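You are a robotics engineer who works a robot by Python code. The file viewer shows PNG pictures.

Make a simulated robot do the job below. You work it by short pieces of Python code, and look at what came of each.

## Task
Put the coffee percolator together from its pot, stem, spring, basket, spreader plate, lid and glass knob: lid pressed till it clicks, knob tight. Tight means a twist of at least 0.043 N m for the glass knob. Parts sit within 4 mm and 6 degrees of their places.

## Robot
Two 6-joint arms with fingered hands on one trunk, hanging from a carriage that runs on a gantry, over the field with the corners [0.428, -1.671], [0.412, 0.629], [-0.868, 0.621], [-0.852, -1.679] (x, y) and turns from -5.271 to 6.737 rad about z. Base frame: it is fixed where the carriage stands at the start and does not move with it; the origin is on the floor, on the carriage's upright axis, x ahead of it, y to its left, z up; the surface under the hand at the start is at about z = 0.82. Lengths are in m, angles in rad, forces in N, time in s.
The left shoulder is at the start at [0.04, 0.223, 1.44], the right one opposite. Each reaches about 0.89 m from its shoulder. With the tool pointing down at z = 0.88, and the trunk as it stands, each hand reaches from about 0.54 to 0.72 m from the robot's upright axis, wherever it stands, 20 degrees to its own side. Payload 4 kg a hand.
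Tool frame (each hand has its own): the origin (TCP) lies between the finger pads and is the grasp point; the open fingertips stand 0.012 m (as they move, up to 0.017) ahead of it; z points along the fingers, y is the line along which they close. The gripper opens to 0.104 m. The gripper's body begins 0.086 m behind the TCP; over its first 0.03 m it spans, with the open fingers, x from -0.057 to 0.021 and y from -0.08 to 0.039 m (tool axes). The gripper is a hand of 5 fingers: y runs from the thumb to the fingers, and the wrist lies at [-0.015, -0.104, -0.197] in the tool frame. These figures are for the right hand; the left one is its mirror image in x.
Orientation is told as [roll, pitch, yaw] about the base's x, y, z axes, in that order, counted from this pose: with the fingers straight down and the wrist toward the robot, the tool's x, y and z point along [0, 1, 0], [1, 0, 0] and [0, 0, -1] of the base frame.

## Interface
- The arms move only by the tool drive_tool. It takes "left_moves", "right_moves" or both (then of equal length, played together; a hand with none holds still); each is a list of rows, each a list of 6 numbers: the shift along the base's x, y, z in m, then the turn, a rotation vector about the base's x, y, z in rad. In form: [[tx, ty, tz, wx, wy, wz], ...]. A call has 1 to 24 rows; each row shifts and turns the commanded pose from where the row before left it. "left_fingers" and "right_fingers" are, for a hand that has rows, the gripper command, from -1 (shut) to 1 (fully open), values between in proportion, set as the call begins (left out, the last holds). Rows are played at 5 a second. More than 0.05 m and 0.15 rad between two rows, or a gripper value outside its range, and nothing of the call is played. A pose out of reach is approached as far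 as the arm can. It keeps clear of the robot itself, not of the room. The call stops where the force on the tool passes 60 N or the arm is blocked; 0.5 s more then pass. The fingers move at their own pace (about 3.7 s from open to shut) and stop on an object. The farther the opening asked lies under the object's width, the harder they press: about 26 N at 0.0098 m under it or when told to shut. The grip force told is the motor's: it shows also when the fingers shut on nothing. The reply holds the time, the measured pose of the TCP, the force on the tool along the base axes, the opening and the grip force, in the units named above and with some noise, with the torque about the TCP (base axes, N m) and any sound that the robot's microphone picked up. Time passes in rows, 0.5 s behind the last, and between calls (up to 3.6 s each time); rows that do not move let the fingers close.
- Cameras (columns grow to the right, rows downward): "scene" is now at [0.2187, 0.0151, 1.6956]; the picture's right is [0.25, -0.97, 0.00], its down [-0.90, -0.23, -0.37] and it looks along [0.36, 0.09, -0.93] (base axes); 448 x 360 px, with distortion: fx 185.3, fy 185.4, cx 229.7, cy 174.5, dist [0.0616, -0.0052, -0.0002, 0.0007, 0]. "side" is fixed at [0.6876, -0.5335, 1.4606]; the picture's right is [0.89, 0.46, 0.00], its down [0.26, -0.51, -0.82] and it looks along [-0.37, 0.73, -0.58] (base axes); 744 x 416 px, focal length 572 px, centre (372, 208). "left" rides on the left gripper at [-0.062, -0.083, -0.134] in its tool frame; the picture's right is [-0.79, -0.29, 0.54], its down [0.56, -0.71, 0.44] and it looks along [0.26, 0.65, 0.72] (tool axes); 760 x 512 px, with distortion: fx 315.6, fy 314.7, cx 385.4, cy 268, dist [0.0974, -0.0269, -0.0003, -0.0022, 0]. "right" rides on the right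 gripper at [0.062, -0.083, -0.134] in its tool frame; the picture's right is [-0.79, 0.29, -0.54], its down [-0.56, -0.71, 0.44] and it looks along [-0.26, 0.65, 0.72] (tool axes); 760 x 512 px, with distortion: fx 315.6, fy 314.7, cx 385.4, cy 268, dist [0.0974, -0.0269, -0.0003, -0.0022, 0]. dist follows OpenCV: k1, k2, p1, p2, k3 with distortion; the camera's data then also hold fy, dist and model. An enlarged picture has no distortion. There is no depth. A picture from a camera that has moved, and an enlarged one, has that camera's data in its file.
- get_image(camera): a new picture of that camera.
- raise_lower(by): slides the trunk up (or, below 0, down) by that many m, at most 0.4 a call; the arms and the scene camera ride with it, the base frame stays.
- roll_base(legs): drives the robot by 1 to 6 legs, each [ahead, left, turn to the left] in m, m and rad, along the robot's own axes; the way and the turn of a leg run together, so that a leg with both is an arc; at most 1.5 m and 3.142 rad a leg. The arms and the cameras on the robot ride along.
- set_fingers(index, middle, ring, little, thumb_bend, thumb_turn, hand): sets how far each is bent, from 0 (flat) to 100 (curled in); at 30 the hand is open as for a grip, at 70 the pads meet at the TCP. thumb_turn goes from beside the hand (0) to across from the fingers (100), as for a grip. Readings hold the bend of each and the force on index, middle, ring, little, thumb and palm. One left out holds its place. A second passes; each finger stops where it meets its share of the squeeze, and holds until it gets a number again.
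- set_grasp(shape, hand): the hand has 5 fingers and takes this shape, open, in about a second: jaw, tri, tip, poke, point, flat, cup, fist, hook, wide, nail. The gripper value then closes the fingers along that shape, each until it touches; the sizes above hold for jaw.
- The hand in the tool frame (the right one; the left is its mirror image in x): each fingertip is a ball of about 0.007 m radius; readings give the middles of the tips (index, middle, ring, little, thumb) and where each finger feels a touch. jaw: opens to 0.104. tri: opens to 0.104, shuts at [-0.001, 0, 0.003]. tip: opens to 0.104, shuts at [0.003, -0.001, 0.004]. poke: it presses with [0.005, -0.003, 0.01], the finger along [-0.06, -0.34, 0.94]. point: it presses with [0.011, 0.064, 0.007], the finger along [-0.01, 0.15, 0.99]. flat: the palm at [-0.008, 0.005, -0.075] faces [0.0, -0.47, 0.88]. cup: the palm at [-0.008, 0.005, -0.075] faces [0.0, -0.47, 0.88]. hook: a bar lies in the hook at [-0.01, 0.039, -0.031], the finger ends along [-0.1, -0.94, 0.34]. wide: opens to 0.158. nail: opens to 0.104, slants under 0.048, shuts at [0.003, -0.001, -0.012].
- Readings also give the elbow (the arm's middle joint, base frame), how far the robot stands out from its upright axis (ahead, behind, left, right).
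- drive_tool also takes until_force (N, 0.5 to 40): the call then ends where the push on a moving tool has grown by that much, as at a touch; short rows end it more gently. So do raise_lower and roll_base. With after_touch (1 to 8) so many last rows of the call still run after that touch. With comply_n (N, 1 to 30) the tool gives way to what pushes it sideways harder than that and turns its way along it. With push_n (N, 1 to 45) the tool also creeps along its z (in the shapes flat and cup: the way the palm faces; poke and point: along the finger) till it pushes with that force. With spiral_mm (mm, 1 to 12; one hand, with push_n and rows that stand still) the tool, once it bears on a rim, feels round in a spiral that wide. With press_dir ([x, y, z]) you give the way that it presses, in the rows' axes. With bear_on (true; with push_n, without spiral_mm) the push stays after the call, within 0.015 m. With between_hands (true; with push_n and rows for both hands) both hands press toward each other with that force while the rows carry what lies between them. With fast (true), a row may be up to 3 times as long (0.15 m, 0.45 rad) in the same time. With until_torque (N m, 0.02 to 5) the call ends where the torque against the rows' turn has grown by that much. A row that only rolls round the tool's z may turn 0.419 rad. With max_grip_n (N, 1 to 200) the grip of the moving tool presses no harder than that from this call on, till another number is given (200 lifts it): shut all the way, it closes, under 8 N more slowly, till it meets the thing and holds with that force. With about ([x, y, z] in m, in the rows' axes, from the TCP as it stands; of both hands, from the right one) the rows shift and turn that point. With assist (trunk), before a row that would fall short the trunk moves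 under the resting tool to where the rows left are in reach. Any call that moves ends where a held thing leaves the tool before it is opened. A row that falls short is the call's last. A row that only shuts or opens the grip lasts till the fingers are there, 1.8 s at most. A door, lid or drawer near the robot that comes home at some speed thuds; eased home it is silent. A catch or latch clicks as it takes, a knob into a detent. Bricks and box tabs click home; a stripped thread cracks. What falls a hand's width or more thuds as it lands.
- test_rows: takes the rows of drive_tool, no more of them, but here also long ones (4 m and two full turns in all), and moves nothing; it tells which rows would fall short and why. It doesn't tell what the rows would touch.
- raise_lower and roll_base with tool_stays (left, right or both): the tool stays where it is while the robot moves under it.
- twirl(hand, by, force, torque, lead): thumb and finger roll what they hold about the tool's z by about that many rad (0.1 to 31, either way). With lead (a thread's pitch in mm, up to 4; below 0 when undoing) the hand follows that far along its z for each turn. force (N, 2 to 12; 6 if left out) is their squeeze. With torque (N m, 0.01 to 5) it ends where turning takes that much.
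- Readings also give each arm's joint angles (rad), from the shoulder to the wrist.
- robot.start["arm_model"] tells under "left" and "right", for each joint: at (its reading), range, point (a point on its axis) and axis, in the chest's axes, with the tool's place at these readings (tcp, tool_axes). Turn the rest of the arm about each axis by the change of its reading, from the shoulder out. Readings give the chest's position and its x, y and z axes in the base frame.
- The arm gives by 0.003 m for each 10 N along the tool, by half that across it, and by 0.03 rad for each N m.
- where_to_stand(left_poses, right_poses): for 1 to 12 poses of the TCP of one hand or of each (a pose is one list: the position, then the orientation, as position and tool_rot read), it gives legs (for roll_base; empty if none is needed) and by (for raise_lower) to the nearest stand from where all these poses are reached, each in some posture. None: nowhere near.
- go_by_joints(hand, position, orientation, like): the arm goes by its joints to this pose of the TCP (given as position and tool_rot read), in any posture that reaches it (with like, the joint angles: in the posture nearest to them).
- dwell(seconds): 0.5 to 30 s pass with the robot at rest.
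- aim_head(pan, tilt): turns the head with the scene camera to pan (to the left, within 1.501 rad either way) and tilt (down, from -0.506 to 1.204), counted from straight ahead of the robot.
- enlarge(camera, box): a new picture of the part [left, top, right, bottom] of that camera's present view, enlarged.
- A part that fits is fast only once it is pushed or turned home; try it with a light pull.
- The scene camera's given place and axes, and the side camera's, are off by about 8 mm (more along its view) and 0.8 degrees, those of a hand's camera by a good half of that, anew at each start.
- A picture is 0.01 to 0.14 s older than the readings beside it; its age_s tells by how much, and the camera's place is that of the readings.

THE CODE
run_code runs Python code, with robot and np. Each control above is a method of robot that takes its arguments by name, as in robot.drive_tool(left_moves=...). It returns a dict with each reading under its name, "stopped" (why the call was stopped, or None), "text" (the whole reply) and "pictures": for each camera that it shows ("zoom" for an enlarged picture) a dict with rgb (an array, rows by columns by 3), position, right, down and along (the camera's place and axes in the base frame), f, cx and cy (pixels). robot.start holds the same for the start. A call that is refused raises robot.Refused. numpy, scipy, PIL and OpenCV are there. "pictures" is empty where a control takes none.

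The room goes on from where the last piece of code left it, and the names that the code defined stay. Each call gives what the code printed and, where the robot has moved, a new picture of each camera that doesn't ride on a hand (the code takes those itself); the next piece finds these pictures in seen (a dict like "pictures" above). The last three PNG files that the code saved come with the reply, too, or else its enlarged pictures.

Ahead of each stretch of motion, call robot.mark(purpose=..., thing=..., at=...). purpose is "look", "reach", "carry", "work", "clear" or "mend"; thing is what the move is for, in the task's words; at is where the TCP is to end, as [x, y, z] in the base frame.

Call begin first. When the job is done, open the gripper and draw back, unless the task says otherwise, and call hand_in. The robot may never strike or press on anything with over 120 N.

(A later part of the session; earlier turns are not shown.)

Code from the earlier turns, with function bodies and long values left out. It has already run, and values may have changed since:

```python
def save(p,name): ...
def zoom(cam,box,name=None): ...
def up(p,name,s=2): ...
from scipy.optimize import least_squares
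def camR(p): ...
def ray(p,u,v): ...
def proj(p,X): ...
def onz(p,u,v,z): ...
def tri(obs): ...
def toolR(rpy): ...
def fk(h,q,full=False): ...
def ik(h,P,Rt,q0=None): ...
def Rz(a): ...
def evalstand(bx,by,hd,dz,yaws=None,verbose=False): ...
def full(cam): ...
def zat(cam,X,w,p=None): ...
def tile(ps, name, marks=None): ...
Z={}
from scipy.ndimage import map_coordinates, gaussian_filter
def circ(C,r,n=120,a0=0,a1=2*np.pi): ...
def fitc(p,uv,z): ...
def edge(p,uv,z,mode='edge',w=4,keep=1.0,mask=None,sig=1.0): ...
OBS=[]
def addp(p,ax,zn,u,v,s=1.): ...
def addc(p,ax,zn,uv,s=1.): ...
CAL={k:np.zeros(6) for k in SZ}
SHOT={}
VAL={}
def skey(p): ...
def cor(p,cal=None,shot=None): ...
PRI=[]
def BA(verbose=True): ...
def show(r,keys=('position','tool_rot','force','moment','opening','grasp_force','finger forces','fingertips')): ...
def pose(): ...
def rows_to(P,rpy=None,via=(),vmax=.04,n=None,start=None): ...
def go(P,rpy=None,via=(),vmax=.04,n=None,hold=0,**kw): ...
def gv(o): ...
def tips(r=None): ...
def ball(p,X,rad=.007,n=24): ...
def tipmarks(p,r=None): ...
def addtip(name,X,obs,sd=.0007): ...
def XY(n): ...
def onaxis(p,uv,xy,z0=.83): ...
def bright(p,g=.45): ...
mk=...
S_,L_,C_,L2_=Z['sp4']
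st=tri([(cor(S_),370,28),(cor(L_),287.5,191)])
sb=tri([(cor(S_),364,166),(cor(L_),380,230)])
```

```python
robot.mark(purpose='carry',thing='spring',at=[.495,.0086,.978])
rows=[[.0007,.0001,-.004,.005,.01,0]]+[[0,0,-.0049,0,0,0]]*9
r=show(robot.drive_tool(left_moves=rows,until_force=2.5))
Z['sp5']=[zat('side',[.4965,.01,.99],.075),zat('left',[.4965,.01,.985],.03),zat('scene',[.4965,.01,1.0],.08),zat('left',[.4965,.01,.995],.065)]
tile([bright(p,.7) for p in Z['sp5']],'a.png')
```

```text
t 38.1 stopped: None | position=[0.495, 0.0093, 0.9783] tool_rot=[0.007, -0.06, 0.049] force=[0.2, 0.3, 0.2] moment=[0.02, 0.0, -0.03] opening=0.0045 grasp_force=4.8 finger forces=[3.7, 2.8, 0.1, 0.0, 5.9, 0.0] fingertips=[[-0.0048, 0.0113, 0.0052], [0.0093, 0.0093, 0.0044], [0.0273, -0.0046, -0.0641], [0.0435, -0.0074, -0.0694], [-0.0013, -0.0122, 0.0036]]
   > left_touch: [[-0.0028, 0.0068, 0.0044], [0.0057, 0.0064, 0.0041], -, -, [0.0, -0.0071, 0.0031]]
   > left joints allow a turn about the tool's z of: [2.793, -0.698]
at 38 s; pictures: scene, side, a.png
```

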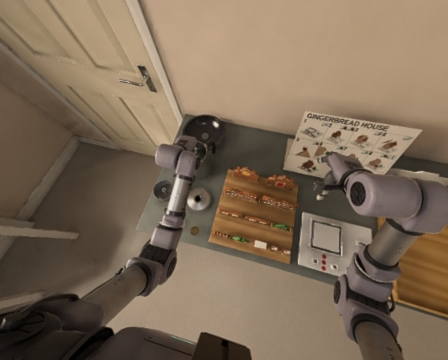

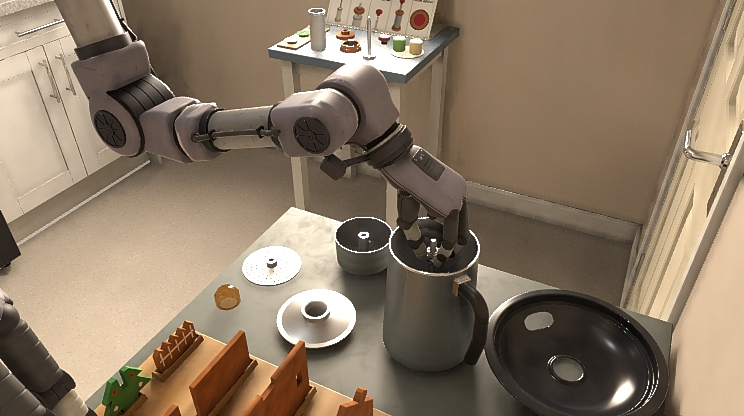

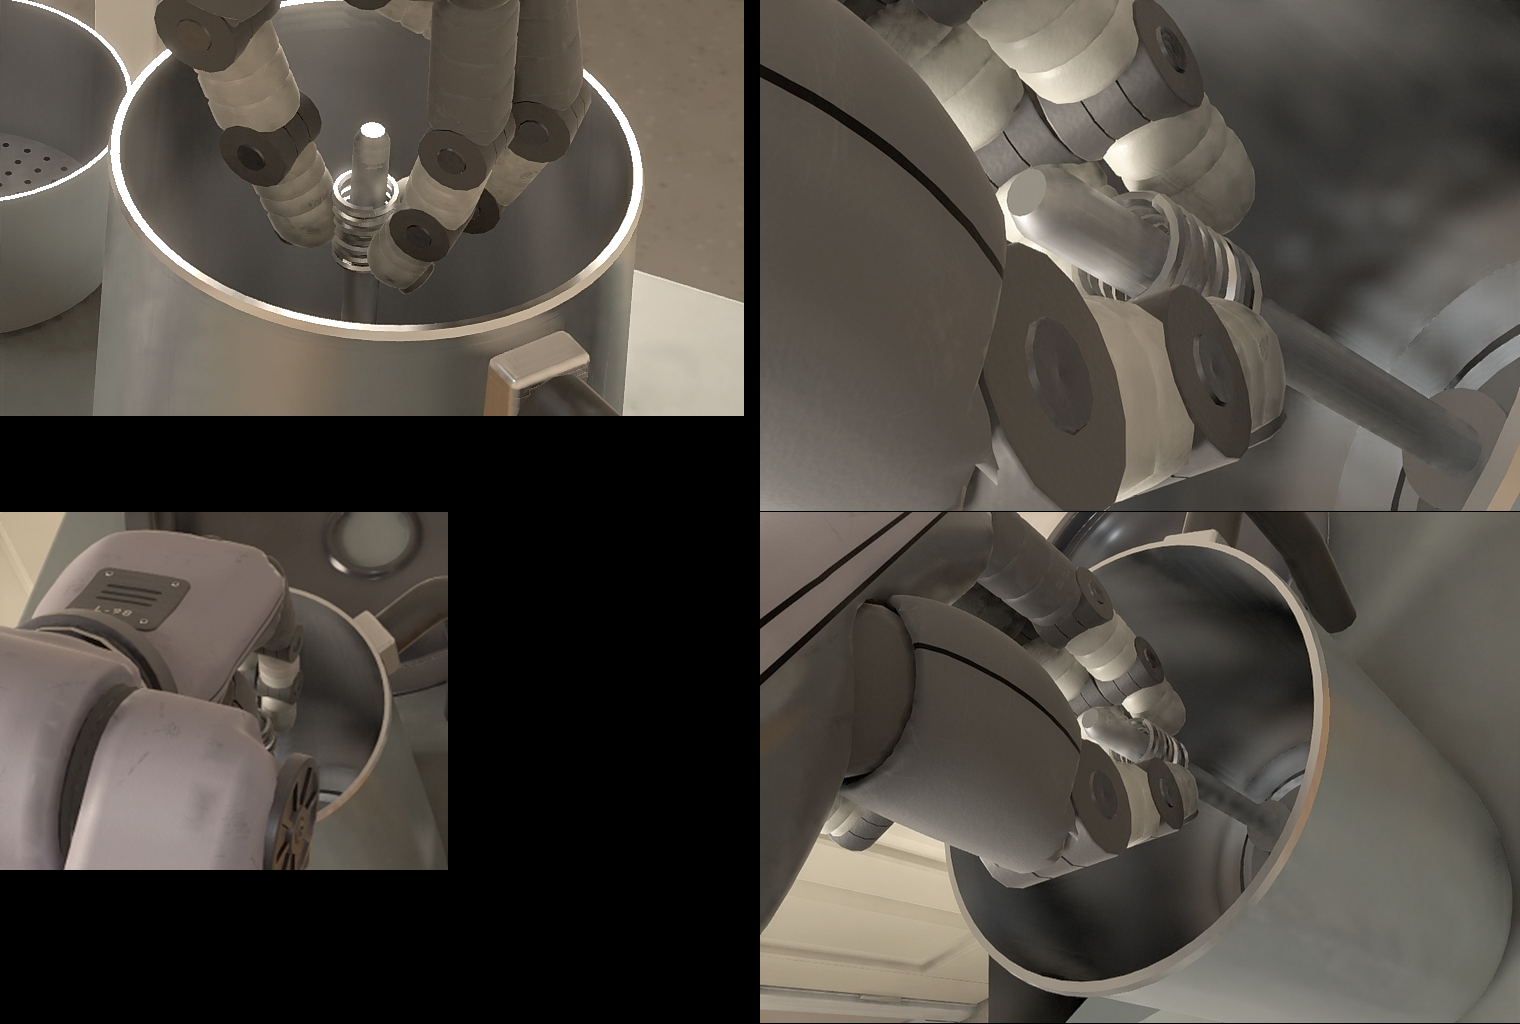

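```python
S_,L_,C_,L2_=Z['sp5']; P,R=pose()
def onplane_t(p,u,v,axis,val):
    P,R=pose(); o,d_=ray(cor(p),u,v); o=R.T@(o-P); d_=R.T@d_; return o+d_*(val-o[axis])/d_[axis]
X,e_=tri([(cor(S_),451,160),(cor(L2_),337,85)]);print('index PIP cap',R.T@(X-P),e_)
print('mid PIP cap',onplane_t(S_,534,131,0,.002),onplane_t(S_,534,131,0,-.001))
h1=zat('side',[.497,.03,1.03],.08);h2=zoom('left',[150,200,420,450]);h2['cam']='left'
tile([bright(h1,.6),bright(h2,.6)],'a.png')
```

```text
index PIP cap [-0.0166  0.026  -0.0333] [0.0001, 0.0001]
mid PIP cap [ 0.002   0.0384 -0.0306] [-0.001   0.0392 -0.0331]
at 38 s; pictures: a.png
```

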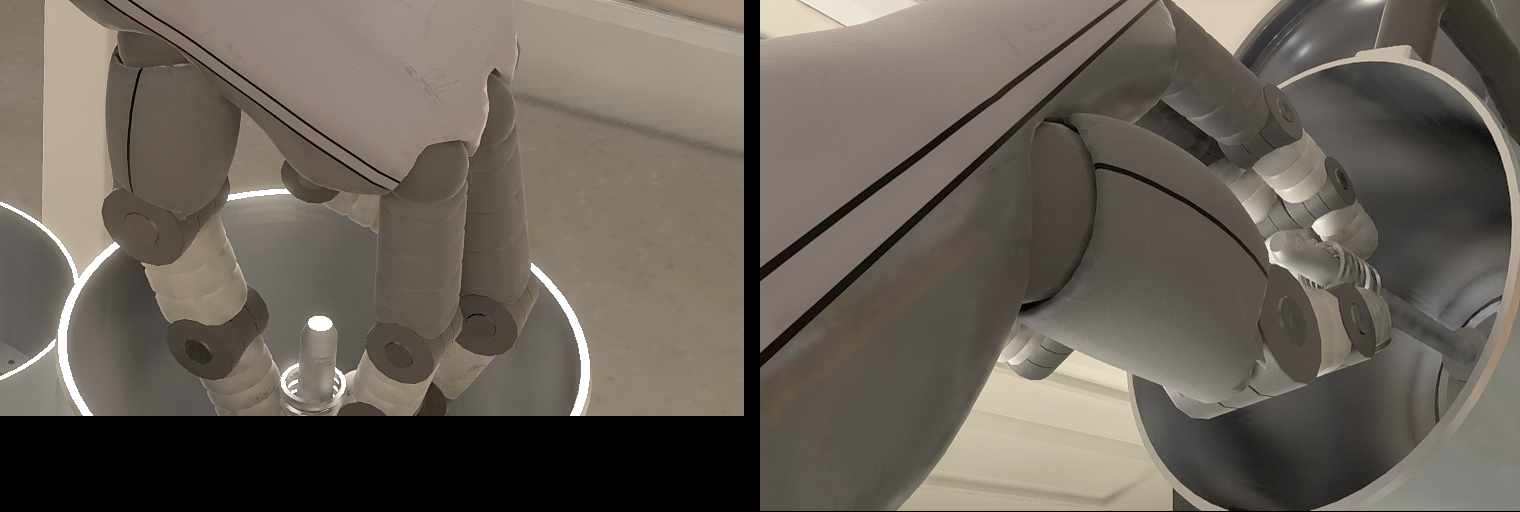

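```python
robot.mark(purpose='carry',thing='spring',at=[.4955,.0088,.966])
r=show(robot.drive_tool(left_moves=[[.0002,-.0002,-.004,0,0,0]]*3,until_force=2.5))
robot.mark(purpose='clear',thing='spring',at=[.495,.009,1.035])
r=show(robot.drive_tool(left_moves=[[0]*6],left_fingers=gv(.019)))
r=go([.495,.009,1.035],[0,0,0],vmax=.025)
Z['sp6']=[zat('left',[.4965,.01,.91],.04),zat('left',[.4965,.01,.995],.065),zat('side',[.4965,.01,1.],.03),zat('side',[.34,.135,.85],.07)]
mk=lambda p:proj(cor(p),np.r_[circ(np.r_[XY('stemin'),.899],.009,20),circ(np.r_[XY('stemin'),.919],.0072,20),[np.r_[XY('stemin'),1.0023],np.r_[XY('basket'),VAL['z_btube']]]])
tile([bright(p,.7) for p in Z['sp6']],'a.png',[mk(p) for p in Z['sp6']])
```

```text
t 39.2 stopped: None | position=[0.4948, 0.0074, 0.9673] tool_rot=[0.007, -0.06, 0.049] force=[-0.1, -0.9, -0.2] moment=[0.01, -0.02, 0.01] opening=0.0045 grasp_force=5.1 finger forces=[3.7, 2.8, 0.0, 0.0, 5.9, 0.0] fingertips=[[-0.0048, 0.0113, 0.0052], [0.0093, 0.0093, 0.0044], [0.0273, -0.0046, -0.0641], [0.0435, -0.0074, -0.0694], [-0.0013, -0.0122, 0.0036]]
   > left_touch: [[-0.0029, 0.0073, 0.0045], [0.0061, 0.0062, 0.0037], -, -, [0.0005, -0.0066, 0.0027]]
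   > left joints allow a turn about the tool's z of: [2.618, -0.873]
t 40.7 stopped: None | position=[0.4949, 0.0074, 0.9675] tool_rot=[0.007, -0.06, 0.049] force=[-0.1, 0.0, -0.1] moment=[0.03, -0.02, -0.01] opening=0.0195 grasp_force=0.0 finger forces=[0.0, 0.1, 0.0, 0.1, 0.0, 0.0] fingertips=[[-0.0065, 0.0171, 0.0042], [0.0092, 0.0174, 0.0037], [0.0265, -0.007, -0.0562], [0.0418, -0.0101, -0.0622], [0.0002, -0.0182, 0.0035]]
   > left_mean force: [-0.08, 0.22, -0.08]
   > right_mean force: [-0.09, 0.26, -0.08]
   > left joints allow a turn about the tool's z of: [2.618, -0.873]
t 42.2 stopped: None | position=[0.4962, 0.0086, 1.0362] tool_rot=[-0.005, -0.007, 0.0] force=[0.2, 0.0, -0.8] moment=[-0.01, -0.02, -0.01] opening=0.0194 grasp_force=0.0 finger forces=[0.0, 0.0, 0.0, 0.0, 0.0, 0.0] fingertips=[[-0.0065, 0.0171, 0.0042], [0.0092, 0.0174, 0.0037], [0.0265, -0.007, -0.0562], [0.0418, -0.0101, -0.0622], [0.0002, -0.0182, 0.0035]]
   > left joints allow a turn about the tool's z of: [1.745, -2.094]
at 42 s; pictures: scene, side, a.png
```

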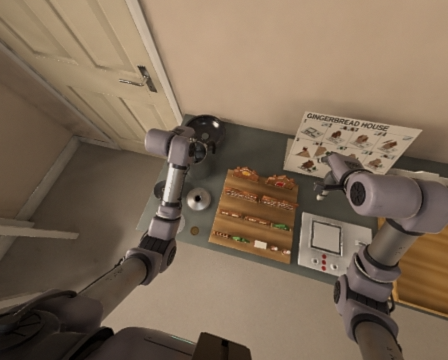

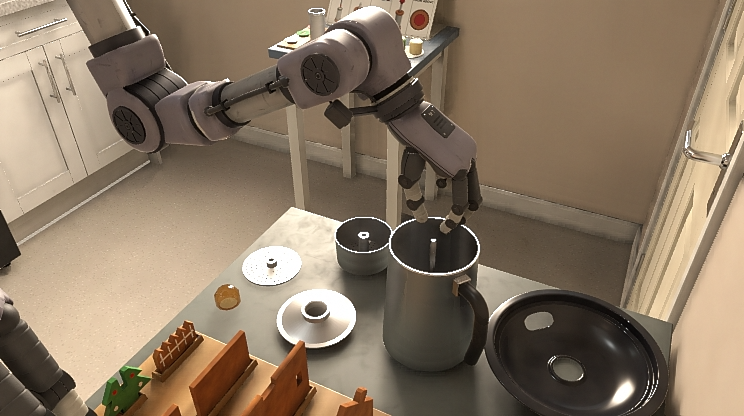

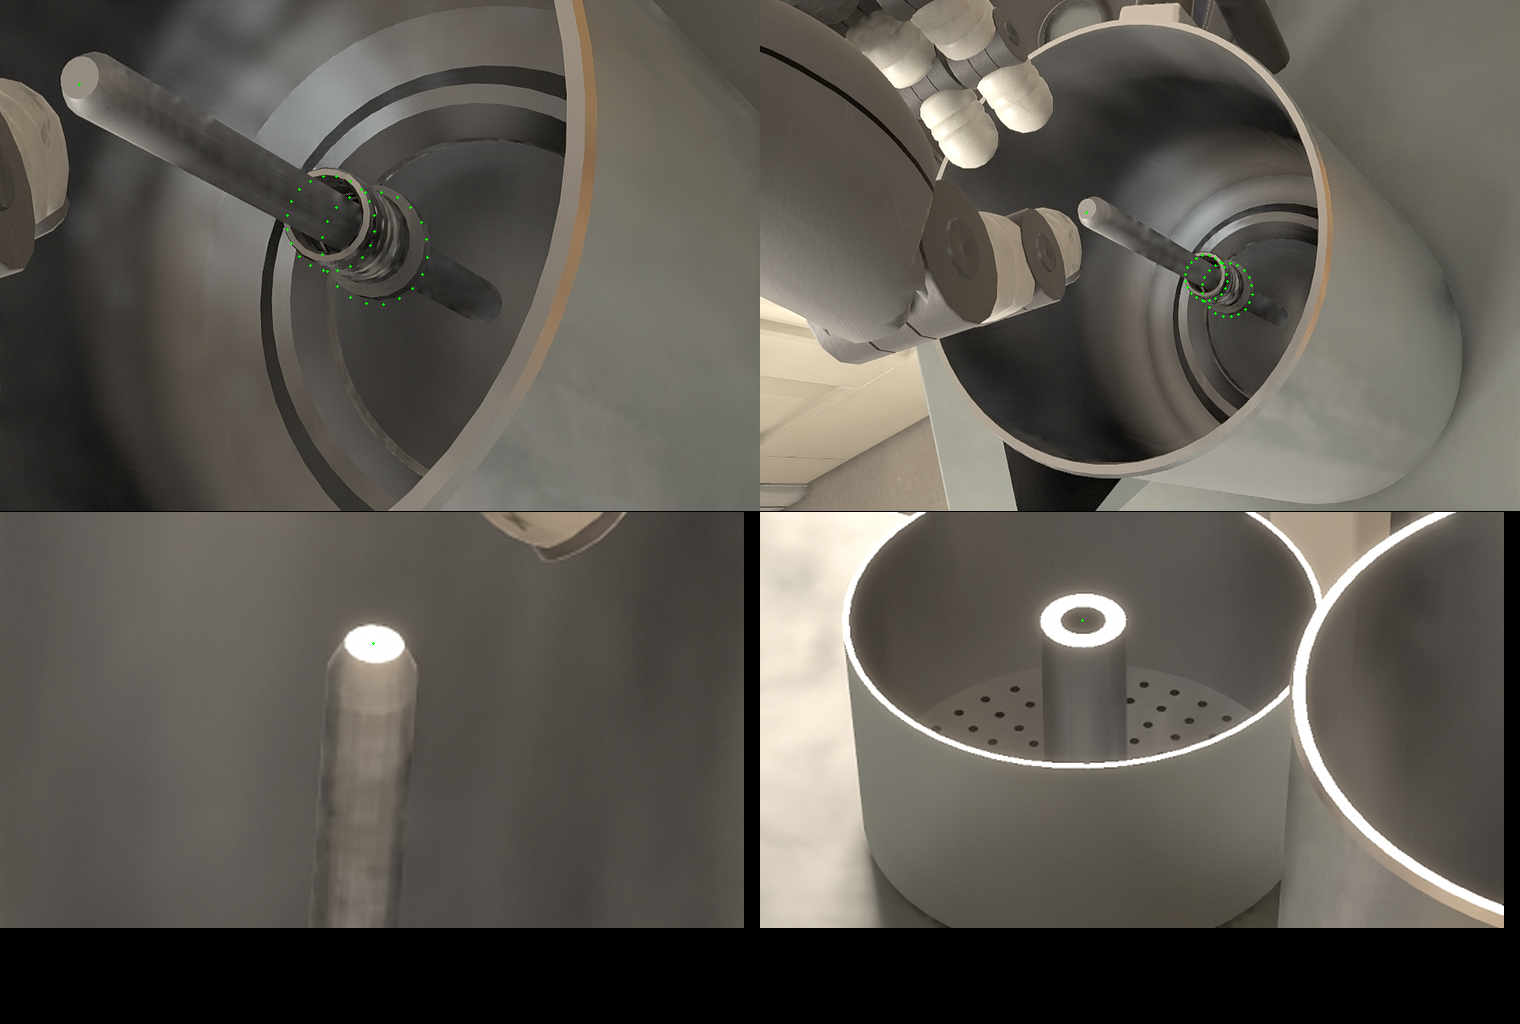

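```python
L2_=Z['sp6'][1]
addc(L2_,'pot','rim',edge(L2_,[(380,24),(558,215),(350,464),(192,350),(500,385),(500,78)],.995,'out',4)); OBS[-1]['r']='r_rimin'
addp(Z['sp6'][0],'stemin','top',80,78,1.5)
def onplane_r(p,u,v,axis,val,P,rpy):
    R=toolR(rpy); o,d_=ray(cor(p),u,v); o=R.T@(o-np.array(P)); d_=R.T@d_; return o+d_*(val-o[axis])/d_[axis]
print('mid DIP at opening .024',onplane_r(Z['sp2'][0],522,248,0,.002,[0.5458, 0.1348, 0.8321],[0.004, 0.003, -0.273]))
robot.mark(purpose='reach',thing='basket',at=[.332,.124,.867])
r=go([.332,.124,.897],[0,0,0],via=[[.42,.065,1.045],[.332,.124,1.02]],vmax=.035,hold=1,left_fingers=gv(.025))
Z['b1']=[zat('side',[.3324,.125,.88],.06),zat('left',[.3324,.125,.872],.055)]
mk=lambda p:proj(cor(p),np.r_[circ(np.r_[XY('basket'),VAL['z_brim']],VAL['r_brim'],40),circ(np.r_[XY('basket'),VAL['z_btube']],.0085,20)])
tile([bright(p,.7) for p in Z['b1']],'a.png',[mk(p) for p in Z['b1']])
```

```text
mid DIP at opening .024 [ 0.002   0.0363 -0.0074]
t 45.2 stopped: None | position=[0.3316, 0.1239, 0.8959] tool_rot=[0.003, 0.003, 0.0] force=[0.4, -0.6, -0.9] moment=[0.0, -0.01, -0.01] opening=0.0238 grasp_force=0.1 finger forces=[0.0, 0.0, 0.0, 0.0, 0.0, 0.0] fingertips=[[-0.007, 0.02, 0.004], [0.01, 0.0192, 0.0043], [0.0265, -0.007, -0.0562], [0.0418, -0.0101, -0.0622], [-0.0001, -0.0217, 0.0034]]
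   > left joints allow a turn about the tool's z of: [2.094, -2.443]
at 45 s; pictures: scene, side, a.png
```

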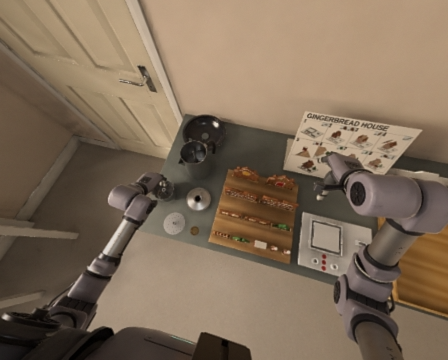

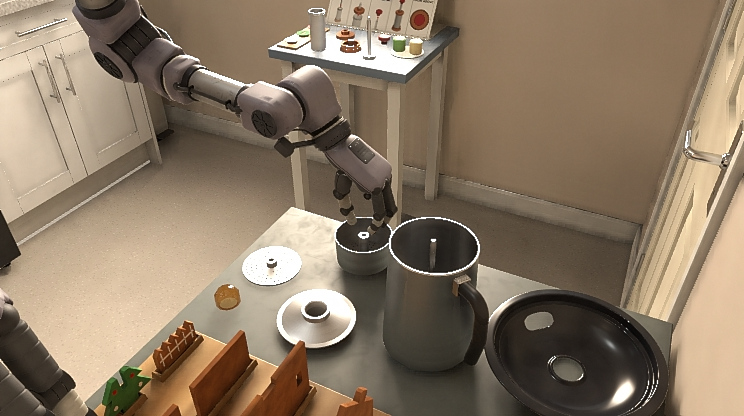

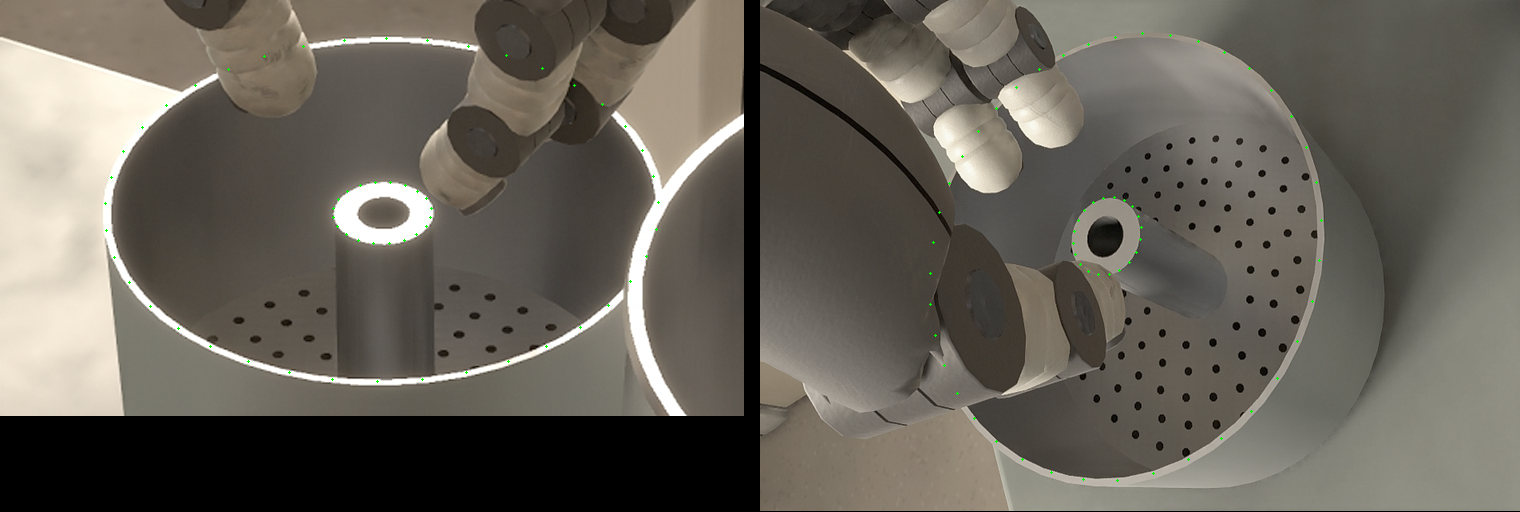

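```python
r=go([.3321,.124,.867],[0,-.01,0],n=5,until_force=3)
if r['stopped'] is None:
    r=show(robot.drive_tool(left_moves=[[0]*6],left_fingers=-1,max_grip_n=7))
Z['b2']=[zat('side',[.3324,.125,.86],.07),zat('left',[.3324,.125,.872],.055)]
tile([bright(p,.7) for p in Z['b2']],'a.png',[mk(p) for p in Z['b2']])
```

```text
t 46.9 stopped: None | position=[0.3321, 0.1242, 0.867] tool_rot=[-0.003, -0.006, 0.0] force=[-0.5, -0.5, 0.2] moment=[0.0, 0.01, 0.0] opening=0.0238 grasp_force=0.1 finger forces=[0.1, 0.0, 0.1, 0.1, 0.1, 0.0] fingertips=[[-0.007, 0.02, 0.004], [0.01, 0.0192, 0.0043], [0.0265, -0.007, -0.0562], [0.0418, -0.0101, -0.0622], [-0.0001, -0.0217, 0.0034]]
   > left joints allow a turn about the tool's z of: [2.443, -2.793]
t 48.4 stopped: None | position=[0.3318, 0.1243, 0.8668] tool_rot=[-0.003, -0.006, 0.001] force=[-0.5, 0.1, 0.2] moment=[0.0, 0.0, 0.0] opening=0.0095 grasp_force=6.8 finger forces=[3.5, 3.7, 0.1, 0.0, 7.1, 0.1] fingertips=[[-0.0057, 0.011, 0.0045], [0.0101, 0.0103, 0.004], [0.0259, -0.007, -0.0603], [0.0423, -0.0093, -0.0654], [0.0003, -0.0138, 0.0035]]
   > left_mean force: [-0.05, 0.21, 0.18]
   > left_touch: [[-0.0031, 0.007, 0.0039], [0.0059, 0.0073, 0.0049], -, -, [0.001, -0.0077, 0.0032]]
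   > right_mean force: [-0.1, 0.05, -0.01]
   > left joints allow a turn about the tool's z of: [2.443, -2.793]
at 48 s; pictures: scene, side, a.png
```

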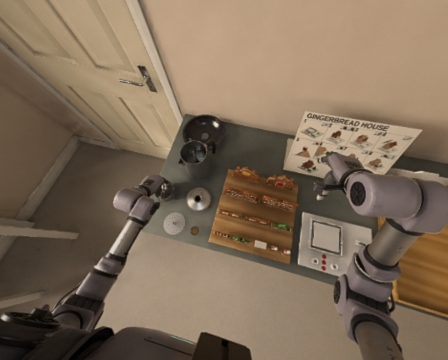

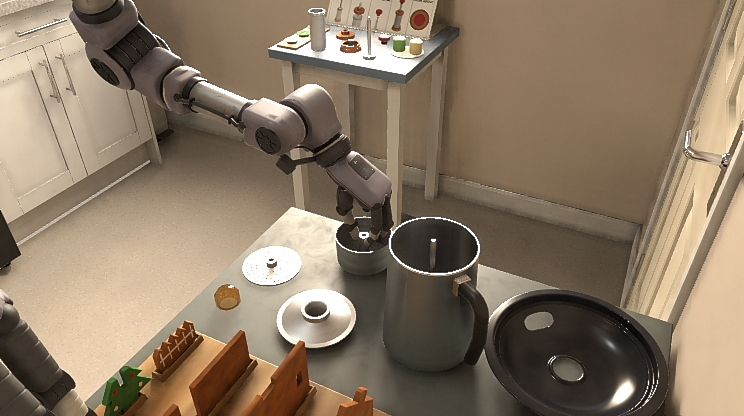

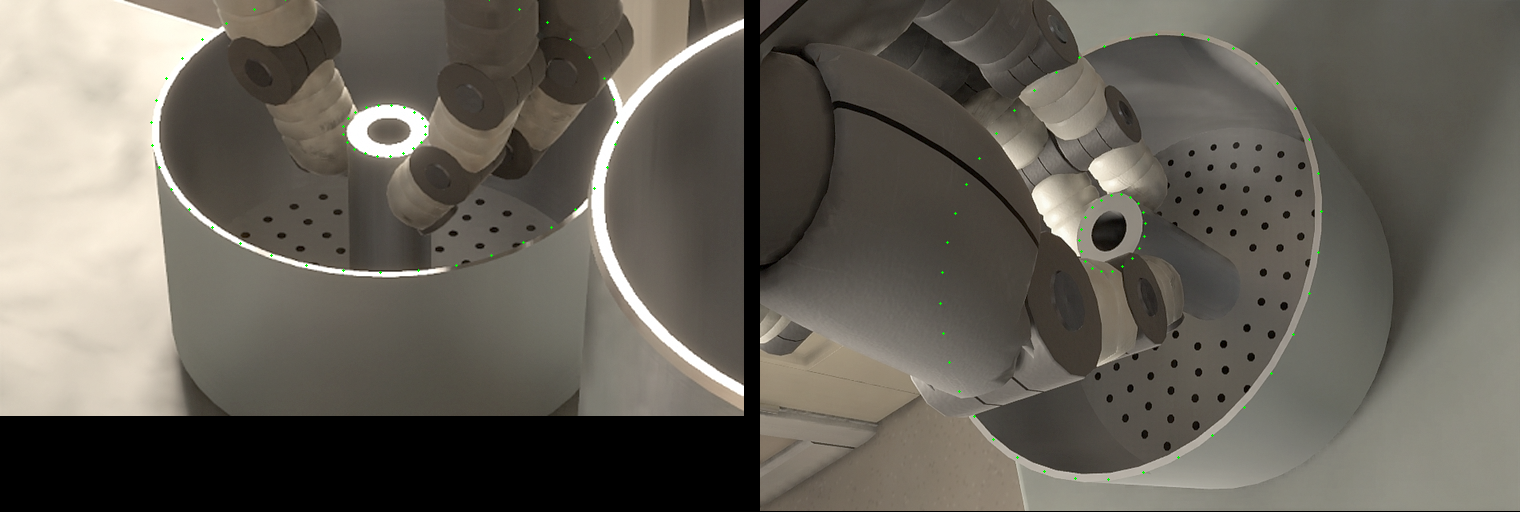

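```python
robot.mark(purpose='carry',thing='basket',at=[.4958,.0075,.967])
r=go([.4958,.0075,1.061],[0,-.02,0],via=[[.332,.124,.99],[.335,.122,1.085],[.49,.012,1.085]],vmax=.03,hold=1)
Z['b3']=[zat('side',[.4969,.008,1.04],.085),zat('left',[.4969,.008,1.055],.055),zat('scene',[.4969,.008,1.04],.07),zat('left',[.4969,.008,1.045],.025)]
tile([bright(p,.7) for p in Z['b3']],'a.png')
```

```text
t 52.8 stopped: None | position=[0.4959, 0.0078, 1.0613] tool_rot=[-0.001, -0.022, 0.005] force=[0.0, -0.4, -1.0] moment=[0.05, 0.01, 0.01] opening=0.0078 grasp_force=3.8 finger forces=[2.6, 3.2, 0.0, 0.1, 5.4, 0.0] fingertips=[[-0.0057, 0.011, 0.0045], [0.0097, 0.0101, 0.0047], [0.0269, -0.0039, -0.0648], [0.043, -0.0067, -0.0706], [0.0, -0.0141, 0.004]]
   > left_touch: [[-0.0045, 0.007, 0.0039], [0.0061, 0.0066, 0.0053], -, -, [0.0007, -0.0077, 0.0029]]
   > left joints allow a turn about the tool's z of: [1.571, -0.698]
at 53 s; pictures: scene, side, a.png
```

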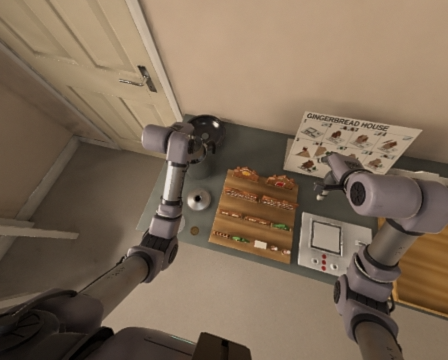

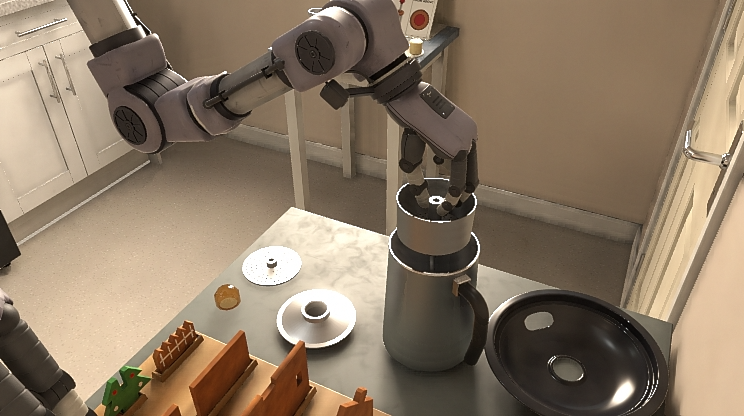

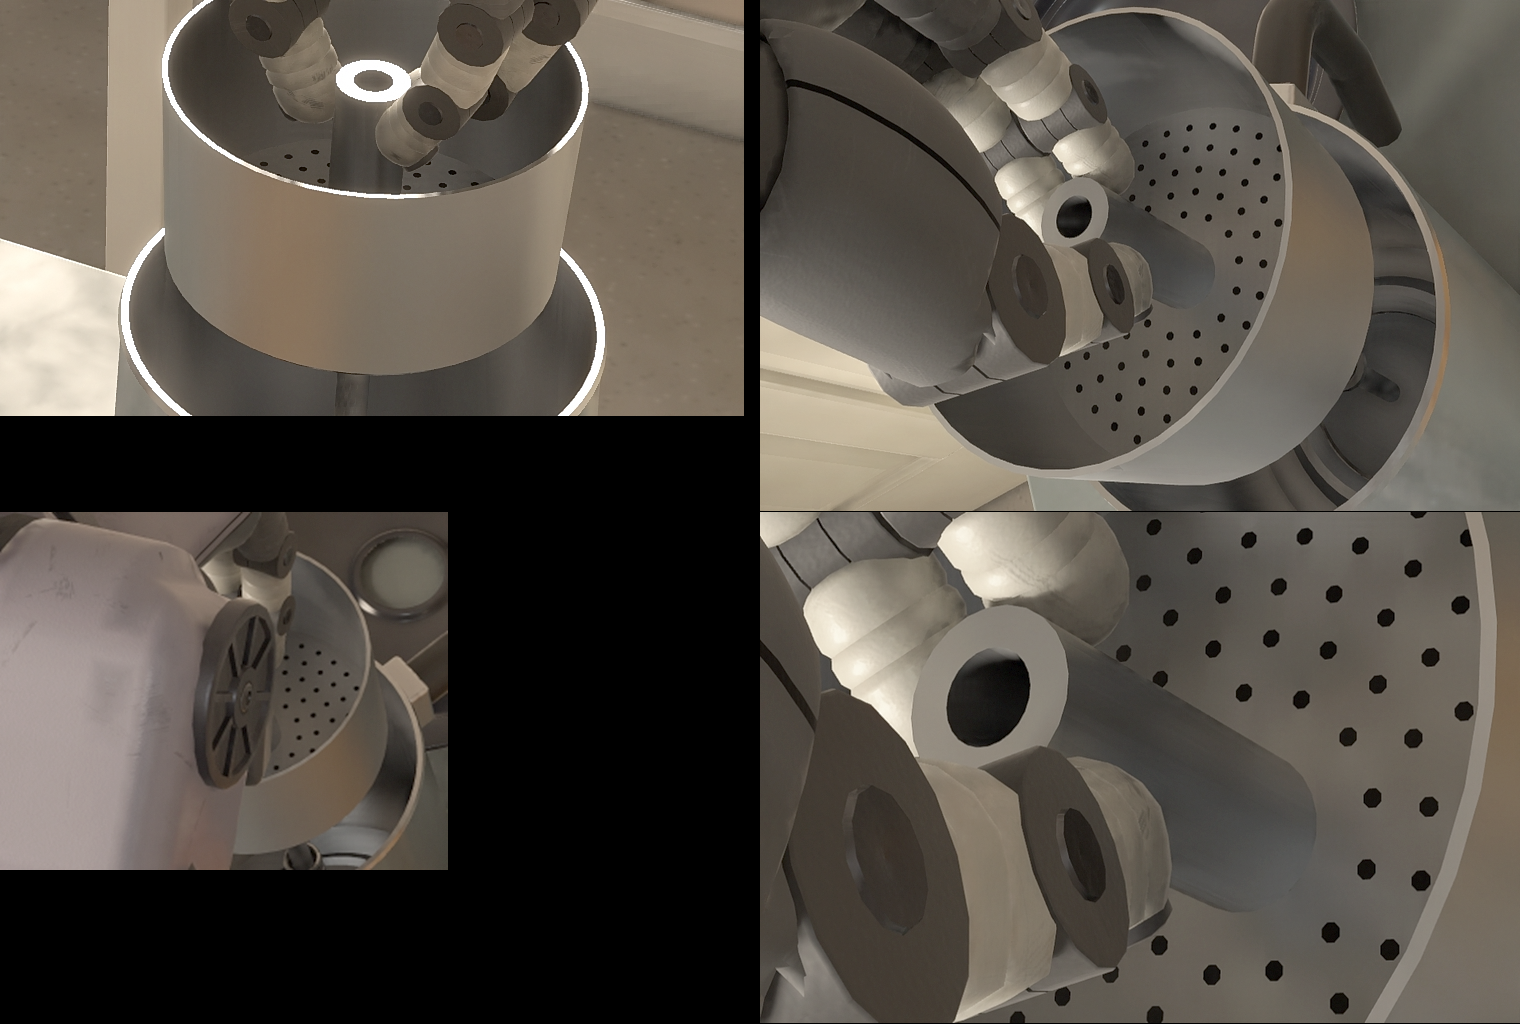

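```python
def fitbody(obs,C0,free={}):
    # obs: (pic,h,r,uv); h or r may be the name of a free parameter
    names=list(free); pre=[(cor(p),h,r,np.atleast_2d(np.array(uv,float))) for p,h,r,uv in obs]
    pre=[(p,h,r,uv,np.array([ray(p,*q)[1] for q in uv])) for p,h,r,uv in pre]
    def f(x,split=False):
        n=np.r_[x[3:5],1.];n/=np.linalg.norm(n); v=dict(zip(names,x[5:])); out=[]
        for p,h,r,uv,D in pre:
            C=x[:3]+n*v.get(h,h)
            if r is None: out.append((proj(p,C)[0]-uv[0]))
            else:
                t=((C-p['position'])@n)/(D@n); P=p['position']+D*t[:,None]
                out.append((np.linalg.norm(P-C,axis=1)-v.get(r,r))/t*p['f']/max(1,np.sqrt(len(t)/20)))
        return out if split else np.concatenate(out)
    s=least_squares(f,np.r_[C0,0,0,[free[k] for k in names]],x_scale=1e-3,loss='soft_l1')
    n=np.r_[s.x[3:5],1.];n/=np.linalg.norm(n)
    print('C',s.x[:3],'n',n,dict(zip(names,np.round(s.x[5:],4))),'res',[round(float(np.linalg.norm(o)),1) for o in f(s.x,True)])
    return s.x[:3],n
S_,L_,C_,L2_=Z['b3']
Ep=edge(L_,[(678,300),(655,195),(590,125),(660,410),(590,498)],.995,'out',4,mask=lambda u,v:u>575)
addc(L_,'pot','rim',Ep); OBS[-1]['r']='r_rimin'
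BA(False); print(XY('pot'),XY('stemin'),VAL['z_top'],SHOT[skey(L_)])
e1=edge(S_,[(165,65),(585,90),(385,196),(230,160),(520,173)],1.065,'ridge',4,sig=1.5)
e2=edge(L_,[(385,10),(528,195),(300,472),(190,425),(470,365),(480,55)],1.065,'ridge',4,sig=2.)
e3=edge(S_,[(165,245),(370,374),(555,280),(230,340),(490,347)],1.013,'in',4,mask=lambda u,v:v>280)
e4=edge(L_,[(614,280),(585,170),(570,410),(480,478)],1.013,'edge',4,mask=lambda u,v:u>480 and v>170)
Cb,nb=fitbody([(S_,0,VAL['r_brim'],e1),(L_,0,VAL['r_brim'],e2),(S_,'hb','rb',e3),(L_,'hb','rb',e4),(S_,'ht',None,(373,80.5)),(L2_,'ht',None,(228.5,184.5))],[.497,.008,1.065],{'hb':-.0527,'rb':.048,'ht':-.002})
print('bottom',Cb-nb*.0527)
tile([bright(S_,.7),bright(L_,.7)],'a.png',[np.r_[e1,e3,proj(cor(S_),[np.r_[XY('stemin'),z] for z in (.96,.965,.97,.975)])],np.r_[e2,e4,Ep]])
```

```text
bad: [(55, 'scene', 'stemtop', array([-0. , -3.3])), (77, 'left', 'top', array([-2.4,  1.8])), (80, 'left', 'top', array([ 4. , -1.4])), (81, 'left', 'rim', np.float64(10.5))]
[0.4973 0.0095] [0.4969 0.0085] 1.0019261837950246 [-0.      0.0027  0.0003 -0.0032 -0.0007  0.0008]
C [0.4955 0.0111 1.0646] n [-0.0014  0.0065  1.    ] {'hb': np.float64(-0.0511), 'rb': np.float64(0.0461), 'ht': np.float64(-0.0021)} res [4.7, 6.8, 4.0, 2.2, 1.6, 0.9]
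bottom [0.4956 0.0108 1.0119]
at 53 s; pictures: a.png
```

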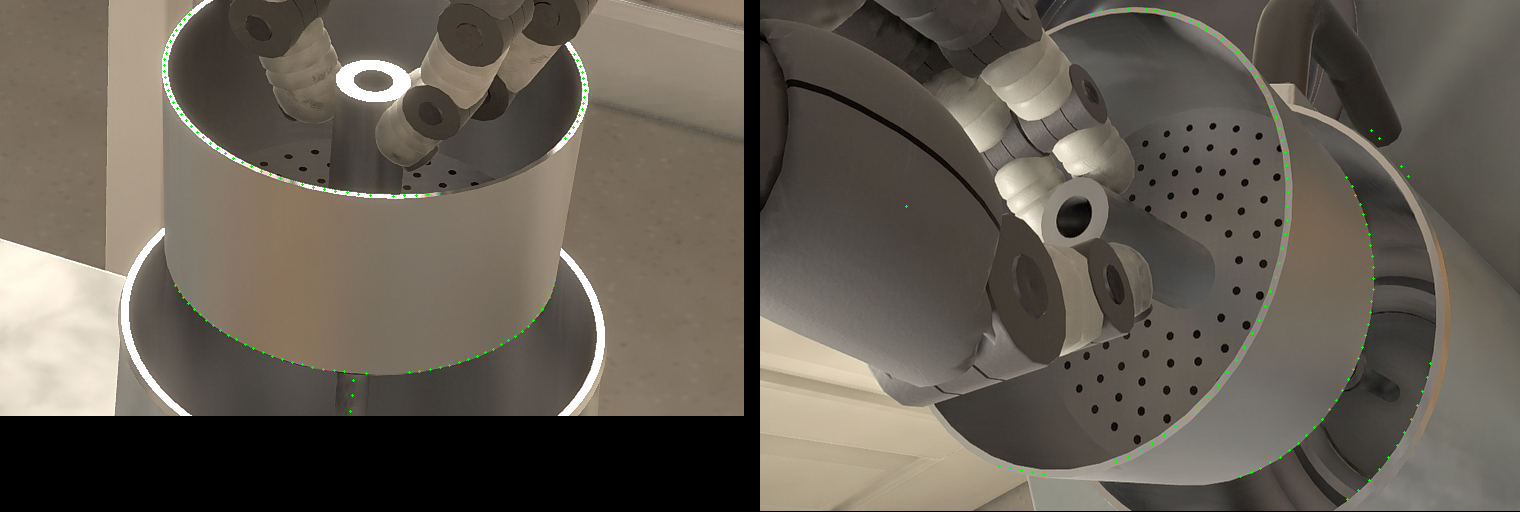

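```python
OBS.pop(); SHOT.pop(skey(L_))
def edgem(p,C,r,mode='out',w=5,mask=None,sig=1.0,n=180):
    img=gaussian_filter(np.asarray(p['rgb']).astype(float).sum(2),sig); H,W=img.shape
    q=proj(cor(p),circ(C,r,n)); tg=np.roll(q,-1,0)-np.roll(q,1,0); nn=np.c_[tg[:,1],-tg[:,0]]; nn/=np.linalg.norm(nn,axis=1)[:,None]
    nn*=np.sign(np.sum(nn*(q-q.mean(0)),1))[:,None]; s=np.arange(-w,w+.01,.25); out=[];off=[]
    for qi,ni in zip(q,nn):
        if not(w+1<qi[0]<W-w-2 and w+1<qi[1]<H-w-2) or (mask and not mask(*qi)): continue
        L=qi+s[:,None]*ni; v=gaussian_filter(map_coordinates(img,[L[:,1],L[:,0]],order=1),2,mode='nearest'); gr=np.gradient(v)
        sc={'out':gr,'in':-gr,'ridge':v,'edge':abs(gr)}[mode]; k=np.argmax(sc)
        if 1<k<len(s)-2 and sc[k]>3: out.append(L[k]); off.append(s[k])
    from scipy.ndimage import median_filter
    off=np.array(off); return np.array(out)[abs(off-median_filter(off,7,mode='nearest'))<.8]
Ep=edgem(L_,np.r_[XY('pot'),.9952],VAL['r_rimin'],mask=lambda u,v:(u>560 and v>110))
addc(L_,'pot','rim',Ep); OBS[-1]['r']='r_rimin'
BA(False); print(XY('pot'),XY('stemin'),VAL['z_top'],SHOT[skey(L_)],CAL['left'])
e2=e2[(e2[:,0]>340)]
e2=edgem(L_,[.4962,.0095,1.0655],VAL['r_brim'],'ridge',7,sig=2.,mask=lambda u,v:(u>310 or v>420))
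Cb,nb=fitbody([(S_,0,VAL['r_brim'],e1),(L_,0,VAL['r_brim'],e2),(S_,'hb','rb',e3),(L_,'hb','rb',e4),(S_,'ht',None,(373,80.5)),(L2_,'ht',None,(228.5,184.5))],[.497,.008,1.065],{'hb':-.0527,'rb':.048,'ht':-.002})
print('bottom',Cb-nb*.0527)
for k in SHOT:
    if k[0]=='left': print(k[1:4],SHOT[k])
o=OBS[79]
tile([bright(o['p'],.7),bright(L_,.7),bright(OBS[74]['p'],.7)],'a.png',[o['uv'],np.r_[e2,e4,Ep],OBS[74]['uv']])
```

```text
bad: [(55, 'scene', 'stemtop', array([ 0.1, -3.3])), (77, 'left', 'top', array([-2.4,  1.8])), (80, 'left', 'top', array([ 4. , -1.4]))]
[0.4973 0.0097] [0.4969 0.0087] 1.0019401989346037 [ 0.0005  0.0001 -0.0002 -0.0004  0.0015 -0.0003] [ 0.0022 -0.0018 -0.0044 -0.0024 -0.0059 -0.0035]
C [0.4966 0.0083 1.0667] n [0.0011 0.0129 0.9999] {'hb': np.float64(-0.0507), 'rb': np.float64(0.0458), 'ht': np.float64(-0.0023)} res [3.8, 8.7, 2.9, 3.4, 0.9, 2.0]
bottom [0.4965 0.0076 1.014 ]
(np.float64(0.4756), np.float64(0.2154), np.float64(1.2544)) [ 0.0001 -0.     -0.0003 -0.0002  0.0009 -0.0011]
(np.float64(0.3592), np.float64(0.1093), np.float64(1.1577)) [-0.0005  0.0002  0.0004  0.0002 -0.0006  0.0014]
(np.float64(0.4086), np.float64(0.0686), np.float64(1.121)) [ 0.0003 -0.0002  0.0002  0.0005 -0.0007 -0.0007]
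(np.float64(0.4135), np.float64(-0.0513), np.float64(1.3086)) [ 0.     -0.0003  0.0005  0.0008 -0.0005 -0.0001]
(np.float64(0.4065), np.float64(-0.0517), np.float64(1.1338)) [ 0.0003  0.      0.0001  0.      0.0009 -0.0002]
(np.float64(0.4406), np.float64(0.1334), np.float64(1.0071)) [-0.0001 -0.0005  0.0001  0.0013 -0.0003 -0.    ]
(np.float64(0.4068), np.float64(-0.0573), np.float64(1.1553)) [-0.0001  0.0005 -0.     -0.0008  0.0003 -0.0005]
(np.float64(0.4128), np.float64(-0.0515), np.float64(1.1704)) [-0.0006  0.0002 -0.0024 -0.002  -0.0024  0.0013]
(np.float64(0.4113), np.float64(-0.053), np.float64(1.1937)) [ 0.0005  0.0001 -0.0002 -0.0004  0.0015 -0.0003]
at 53 s; pictures: a.png
```

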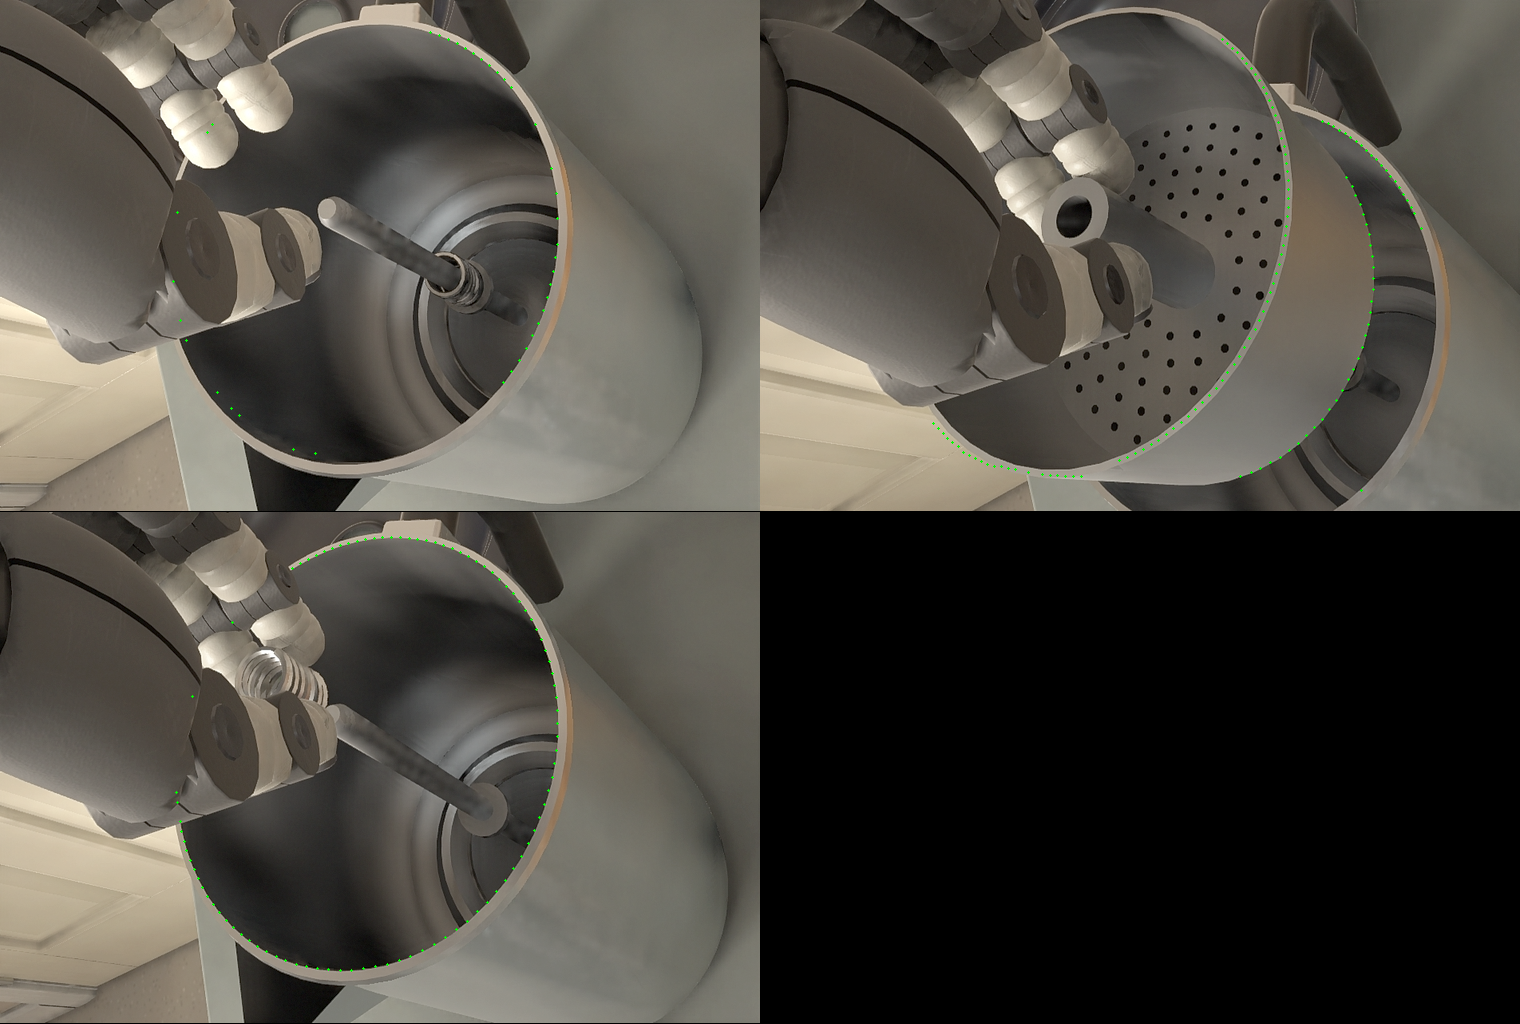

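```python
o=OBS[79]; SHOT.pop(skey(o['p'])); SHOT.pop(skey(L_)); del OBS[81]; del OBS[79]
BA(False)
p6=Z['sp6'][1]
Eq=edgem(p6,np.r_[XY('pot'),VAL['z_rim']],VAL['r_rimin'],w=8,mask=lambda u,v:(u>300 or v>370)); addc(p6,'pot','rim',Eq); OBS[-1]['r']='r_rimin'
Ep=edgem(bright(L_,.7),np.r_[XY('pot'),VAL['z_rim']],VAL['r_rimin'],w=6,mask=lambda u,v:(u>560 and v>110),sig=.6); addc(L_,'pot','rim',Ep); OBS[-1]['r']='r_rimin'
BA(False); print(XY('pot'),XY('stemin'),VAL['z_top'],SHOT[skey(L_)],SHOT[skey(p6)],CAL['left'])
e2=edgem(L_,[.4966,.0085,1.0665],.0469,'out',6,mask=lambda u,v:(u>310 or v>420),sig=.6)
Cb,nb=fitbody([(S_,0,VAL['r_brim'],e1),(L_,0,'ri',e2),(S_,'hb','rb',e3),(L_,'hb','rb',e4),(S_,'ht',None,(373,80.5)),(L2_,'ht',None,(228.5,184.5))],[.497,.008,1.065],{'hb':-.0527,'rb':.048,'ht':-.002,'ri':.047})
print('bottom',Cb-nb*.0527)
tile([bright(p6,.7),bright(L_,.7)],'a.png',[Eq,np.r_[e2,e4,Ep]])
```

```text
bad: [(55, 'scene', 'stemtop', array([ 0.2, -3.4]))]
bad: [(55, 'scene', 'stemtop', array([ 0.2, -3.3])), (81, 'left', 'rim', np.float64(4.9))]
[0.4973 0.0098] [0.4969 0.0084] 1.0020887781619394 [ 0.0006  0.0001 -0.0001 -0.0005  0.0017 -0.0002] [-0.0001  0.0006 -0.     -0.0018 -0.0003  0.0004] [ 0.0022 -0.0016 -0.0042 -0.0021 -0.0052 -0.0038]
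C [0.4965 0.008  1.0666] n [-0.0025  0.0183  0.9998] {'hb': np.float64(-0.0504), 'rb': np.float64(0.0458), 'ht': np.float64(-0.0022), 'ri': np.float64(0.0465)} res [1.6, 1.0, 1.9, 1.1, 0.7, 0.5]
bottom [0.4967 0.0071 1.0139]
at 53 s; pictures: a.png
```

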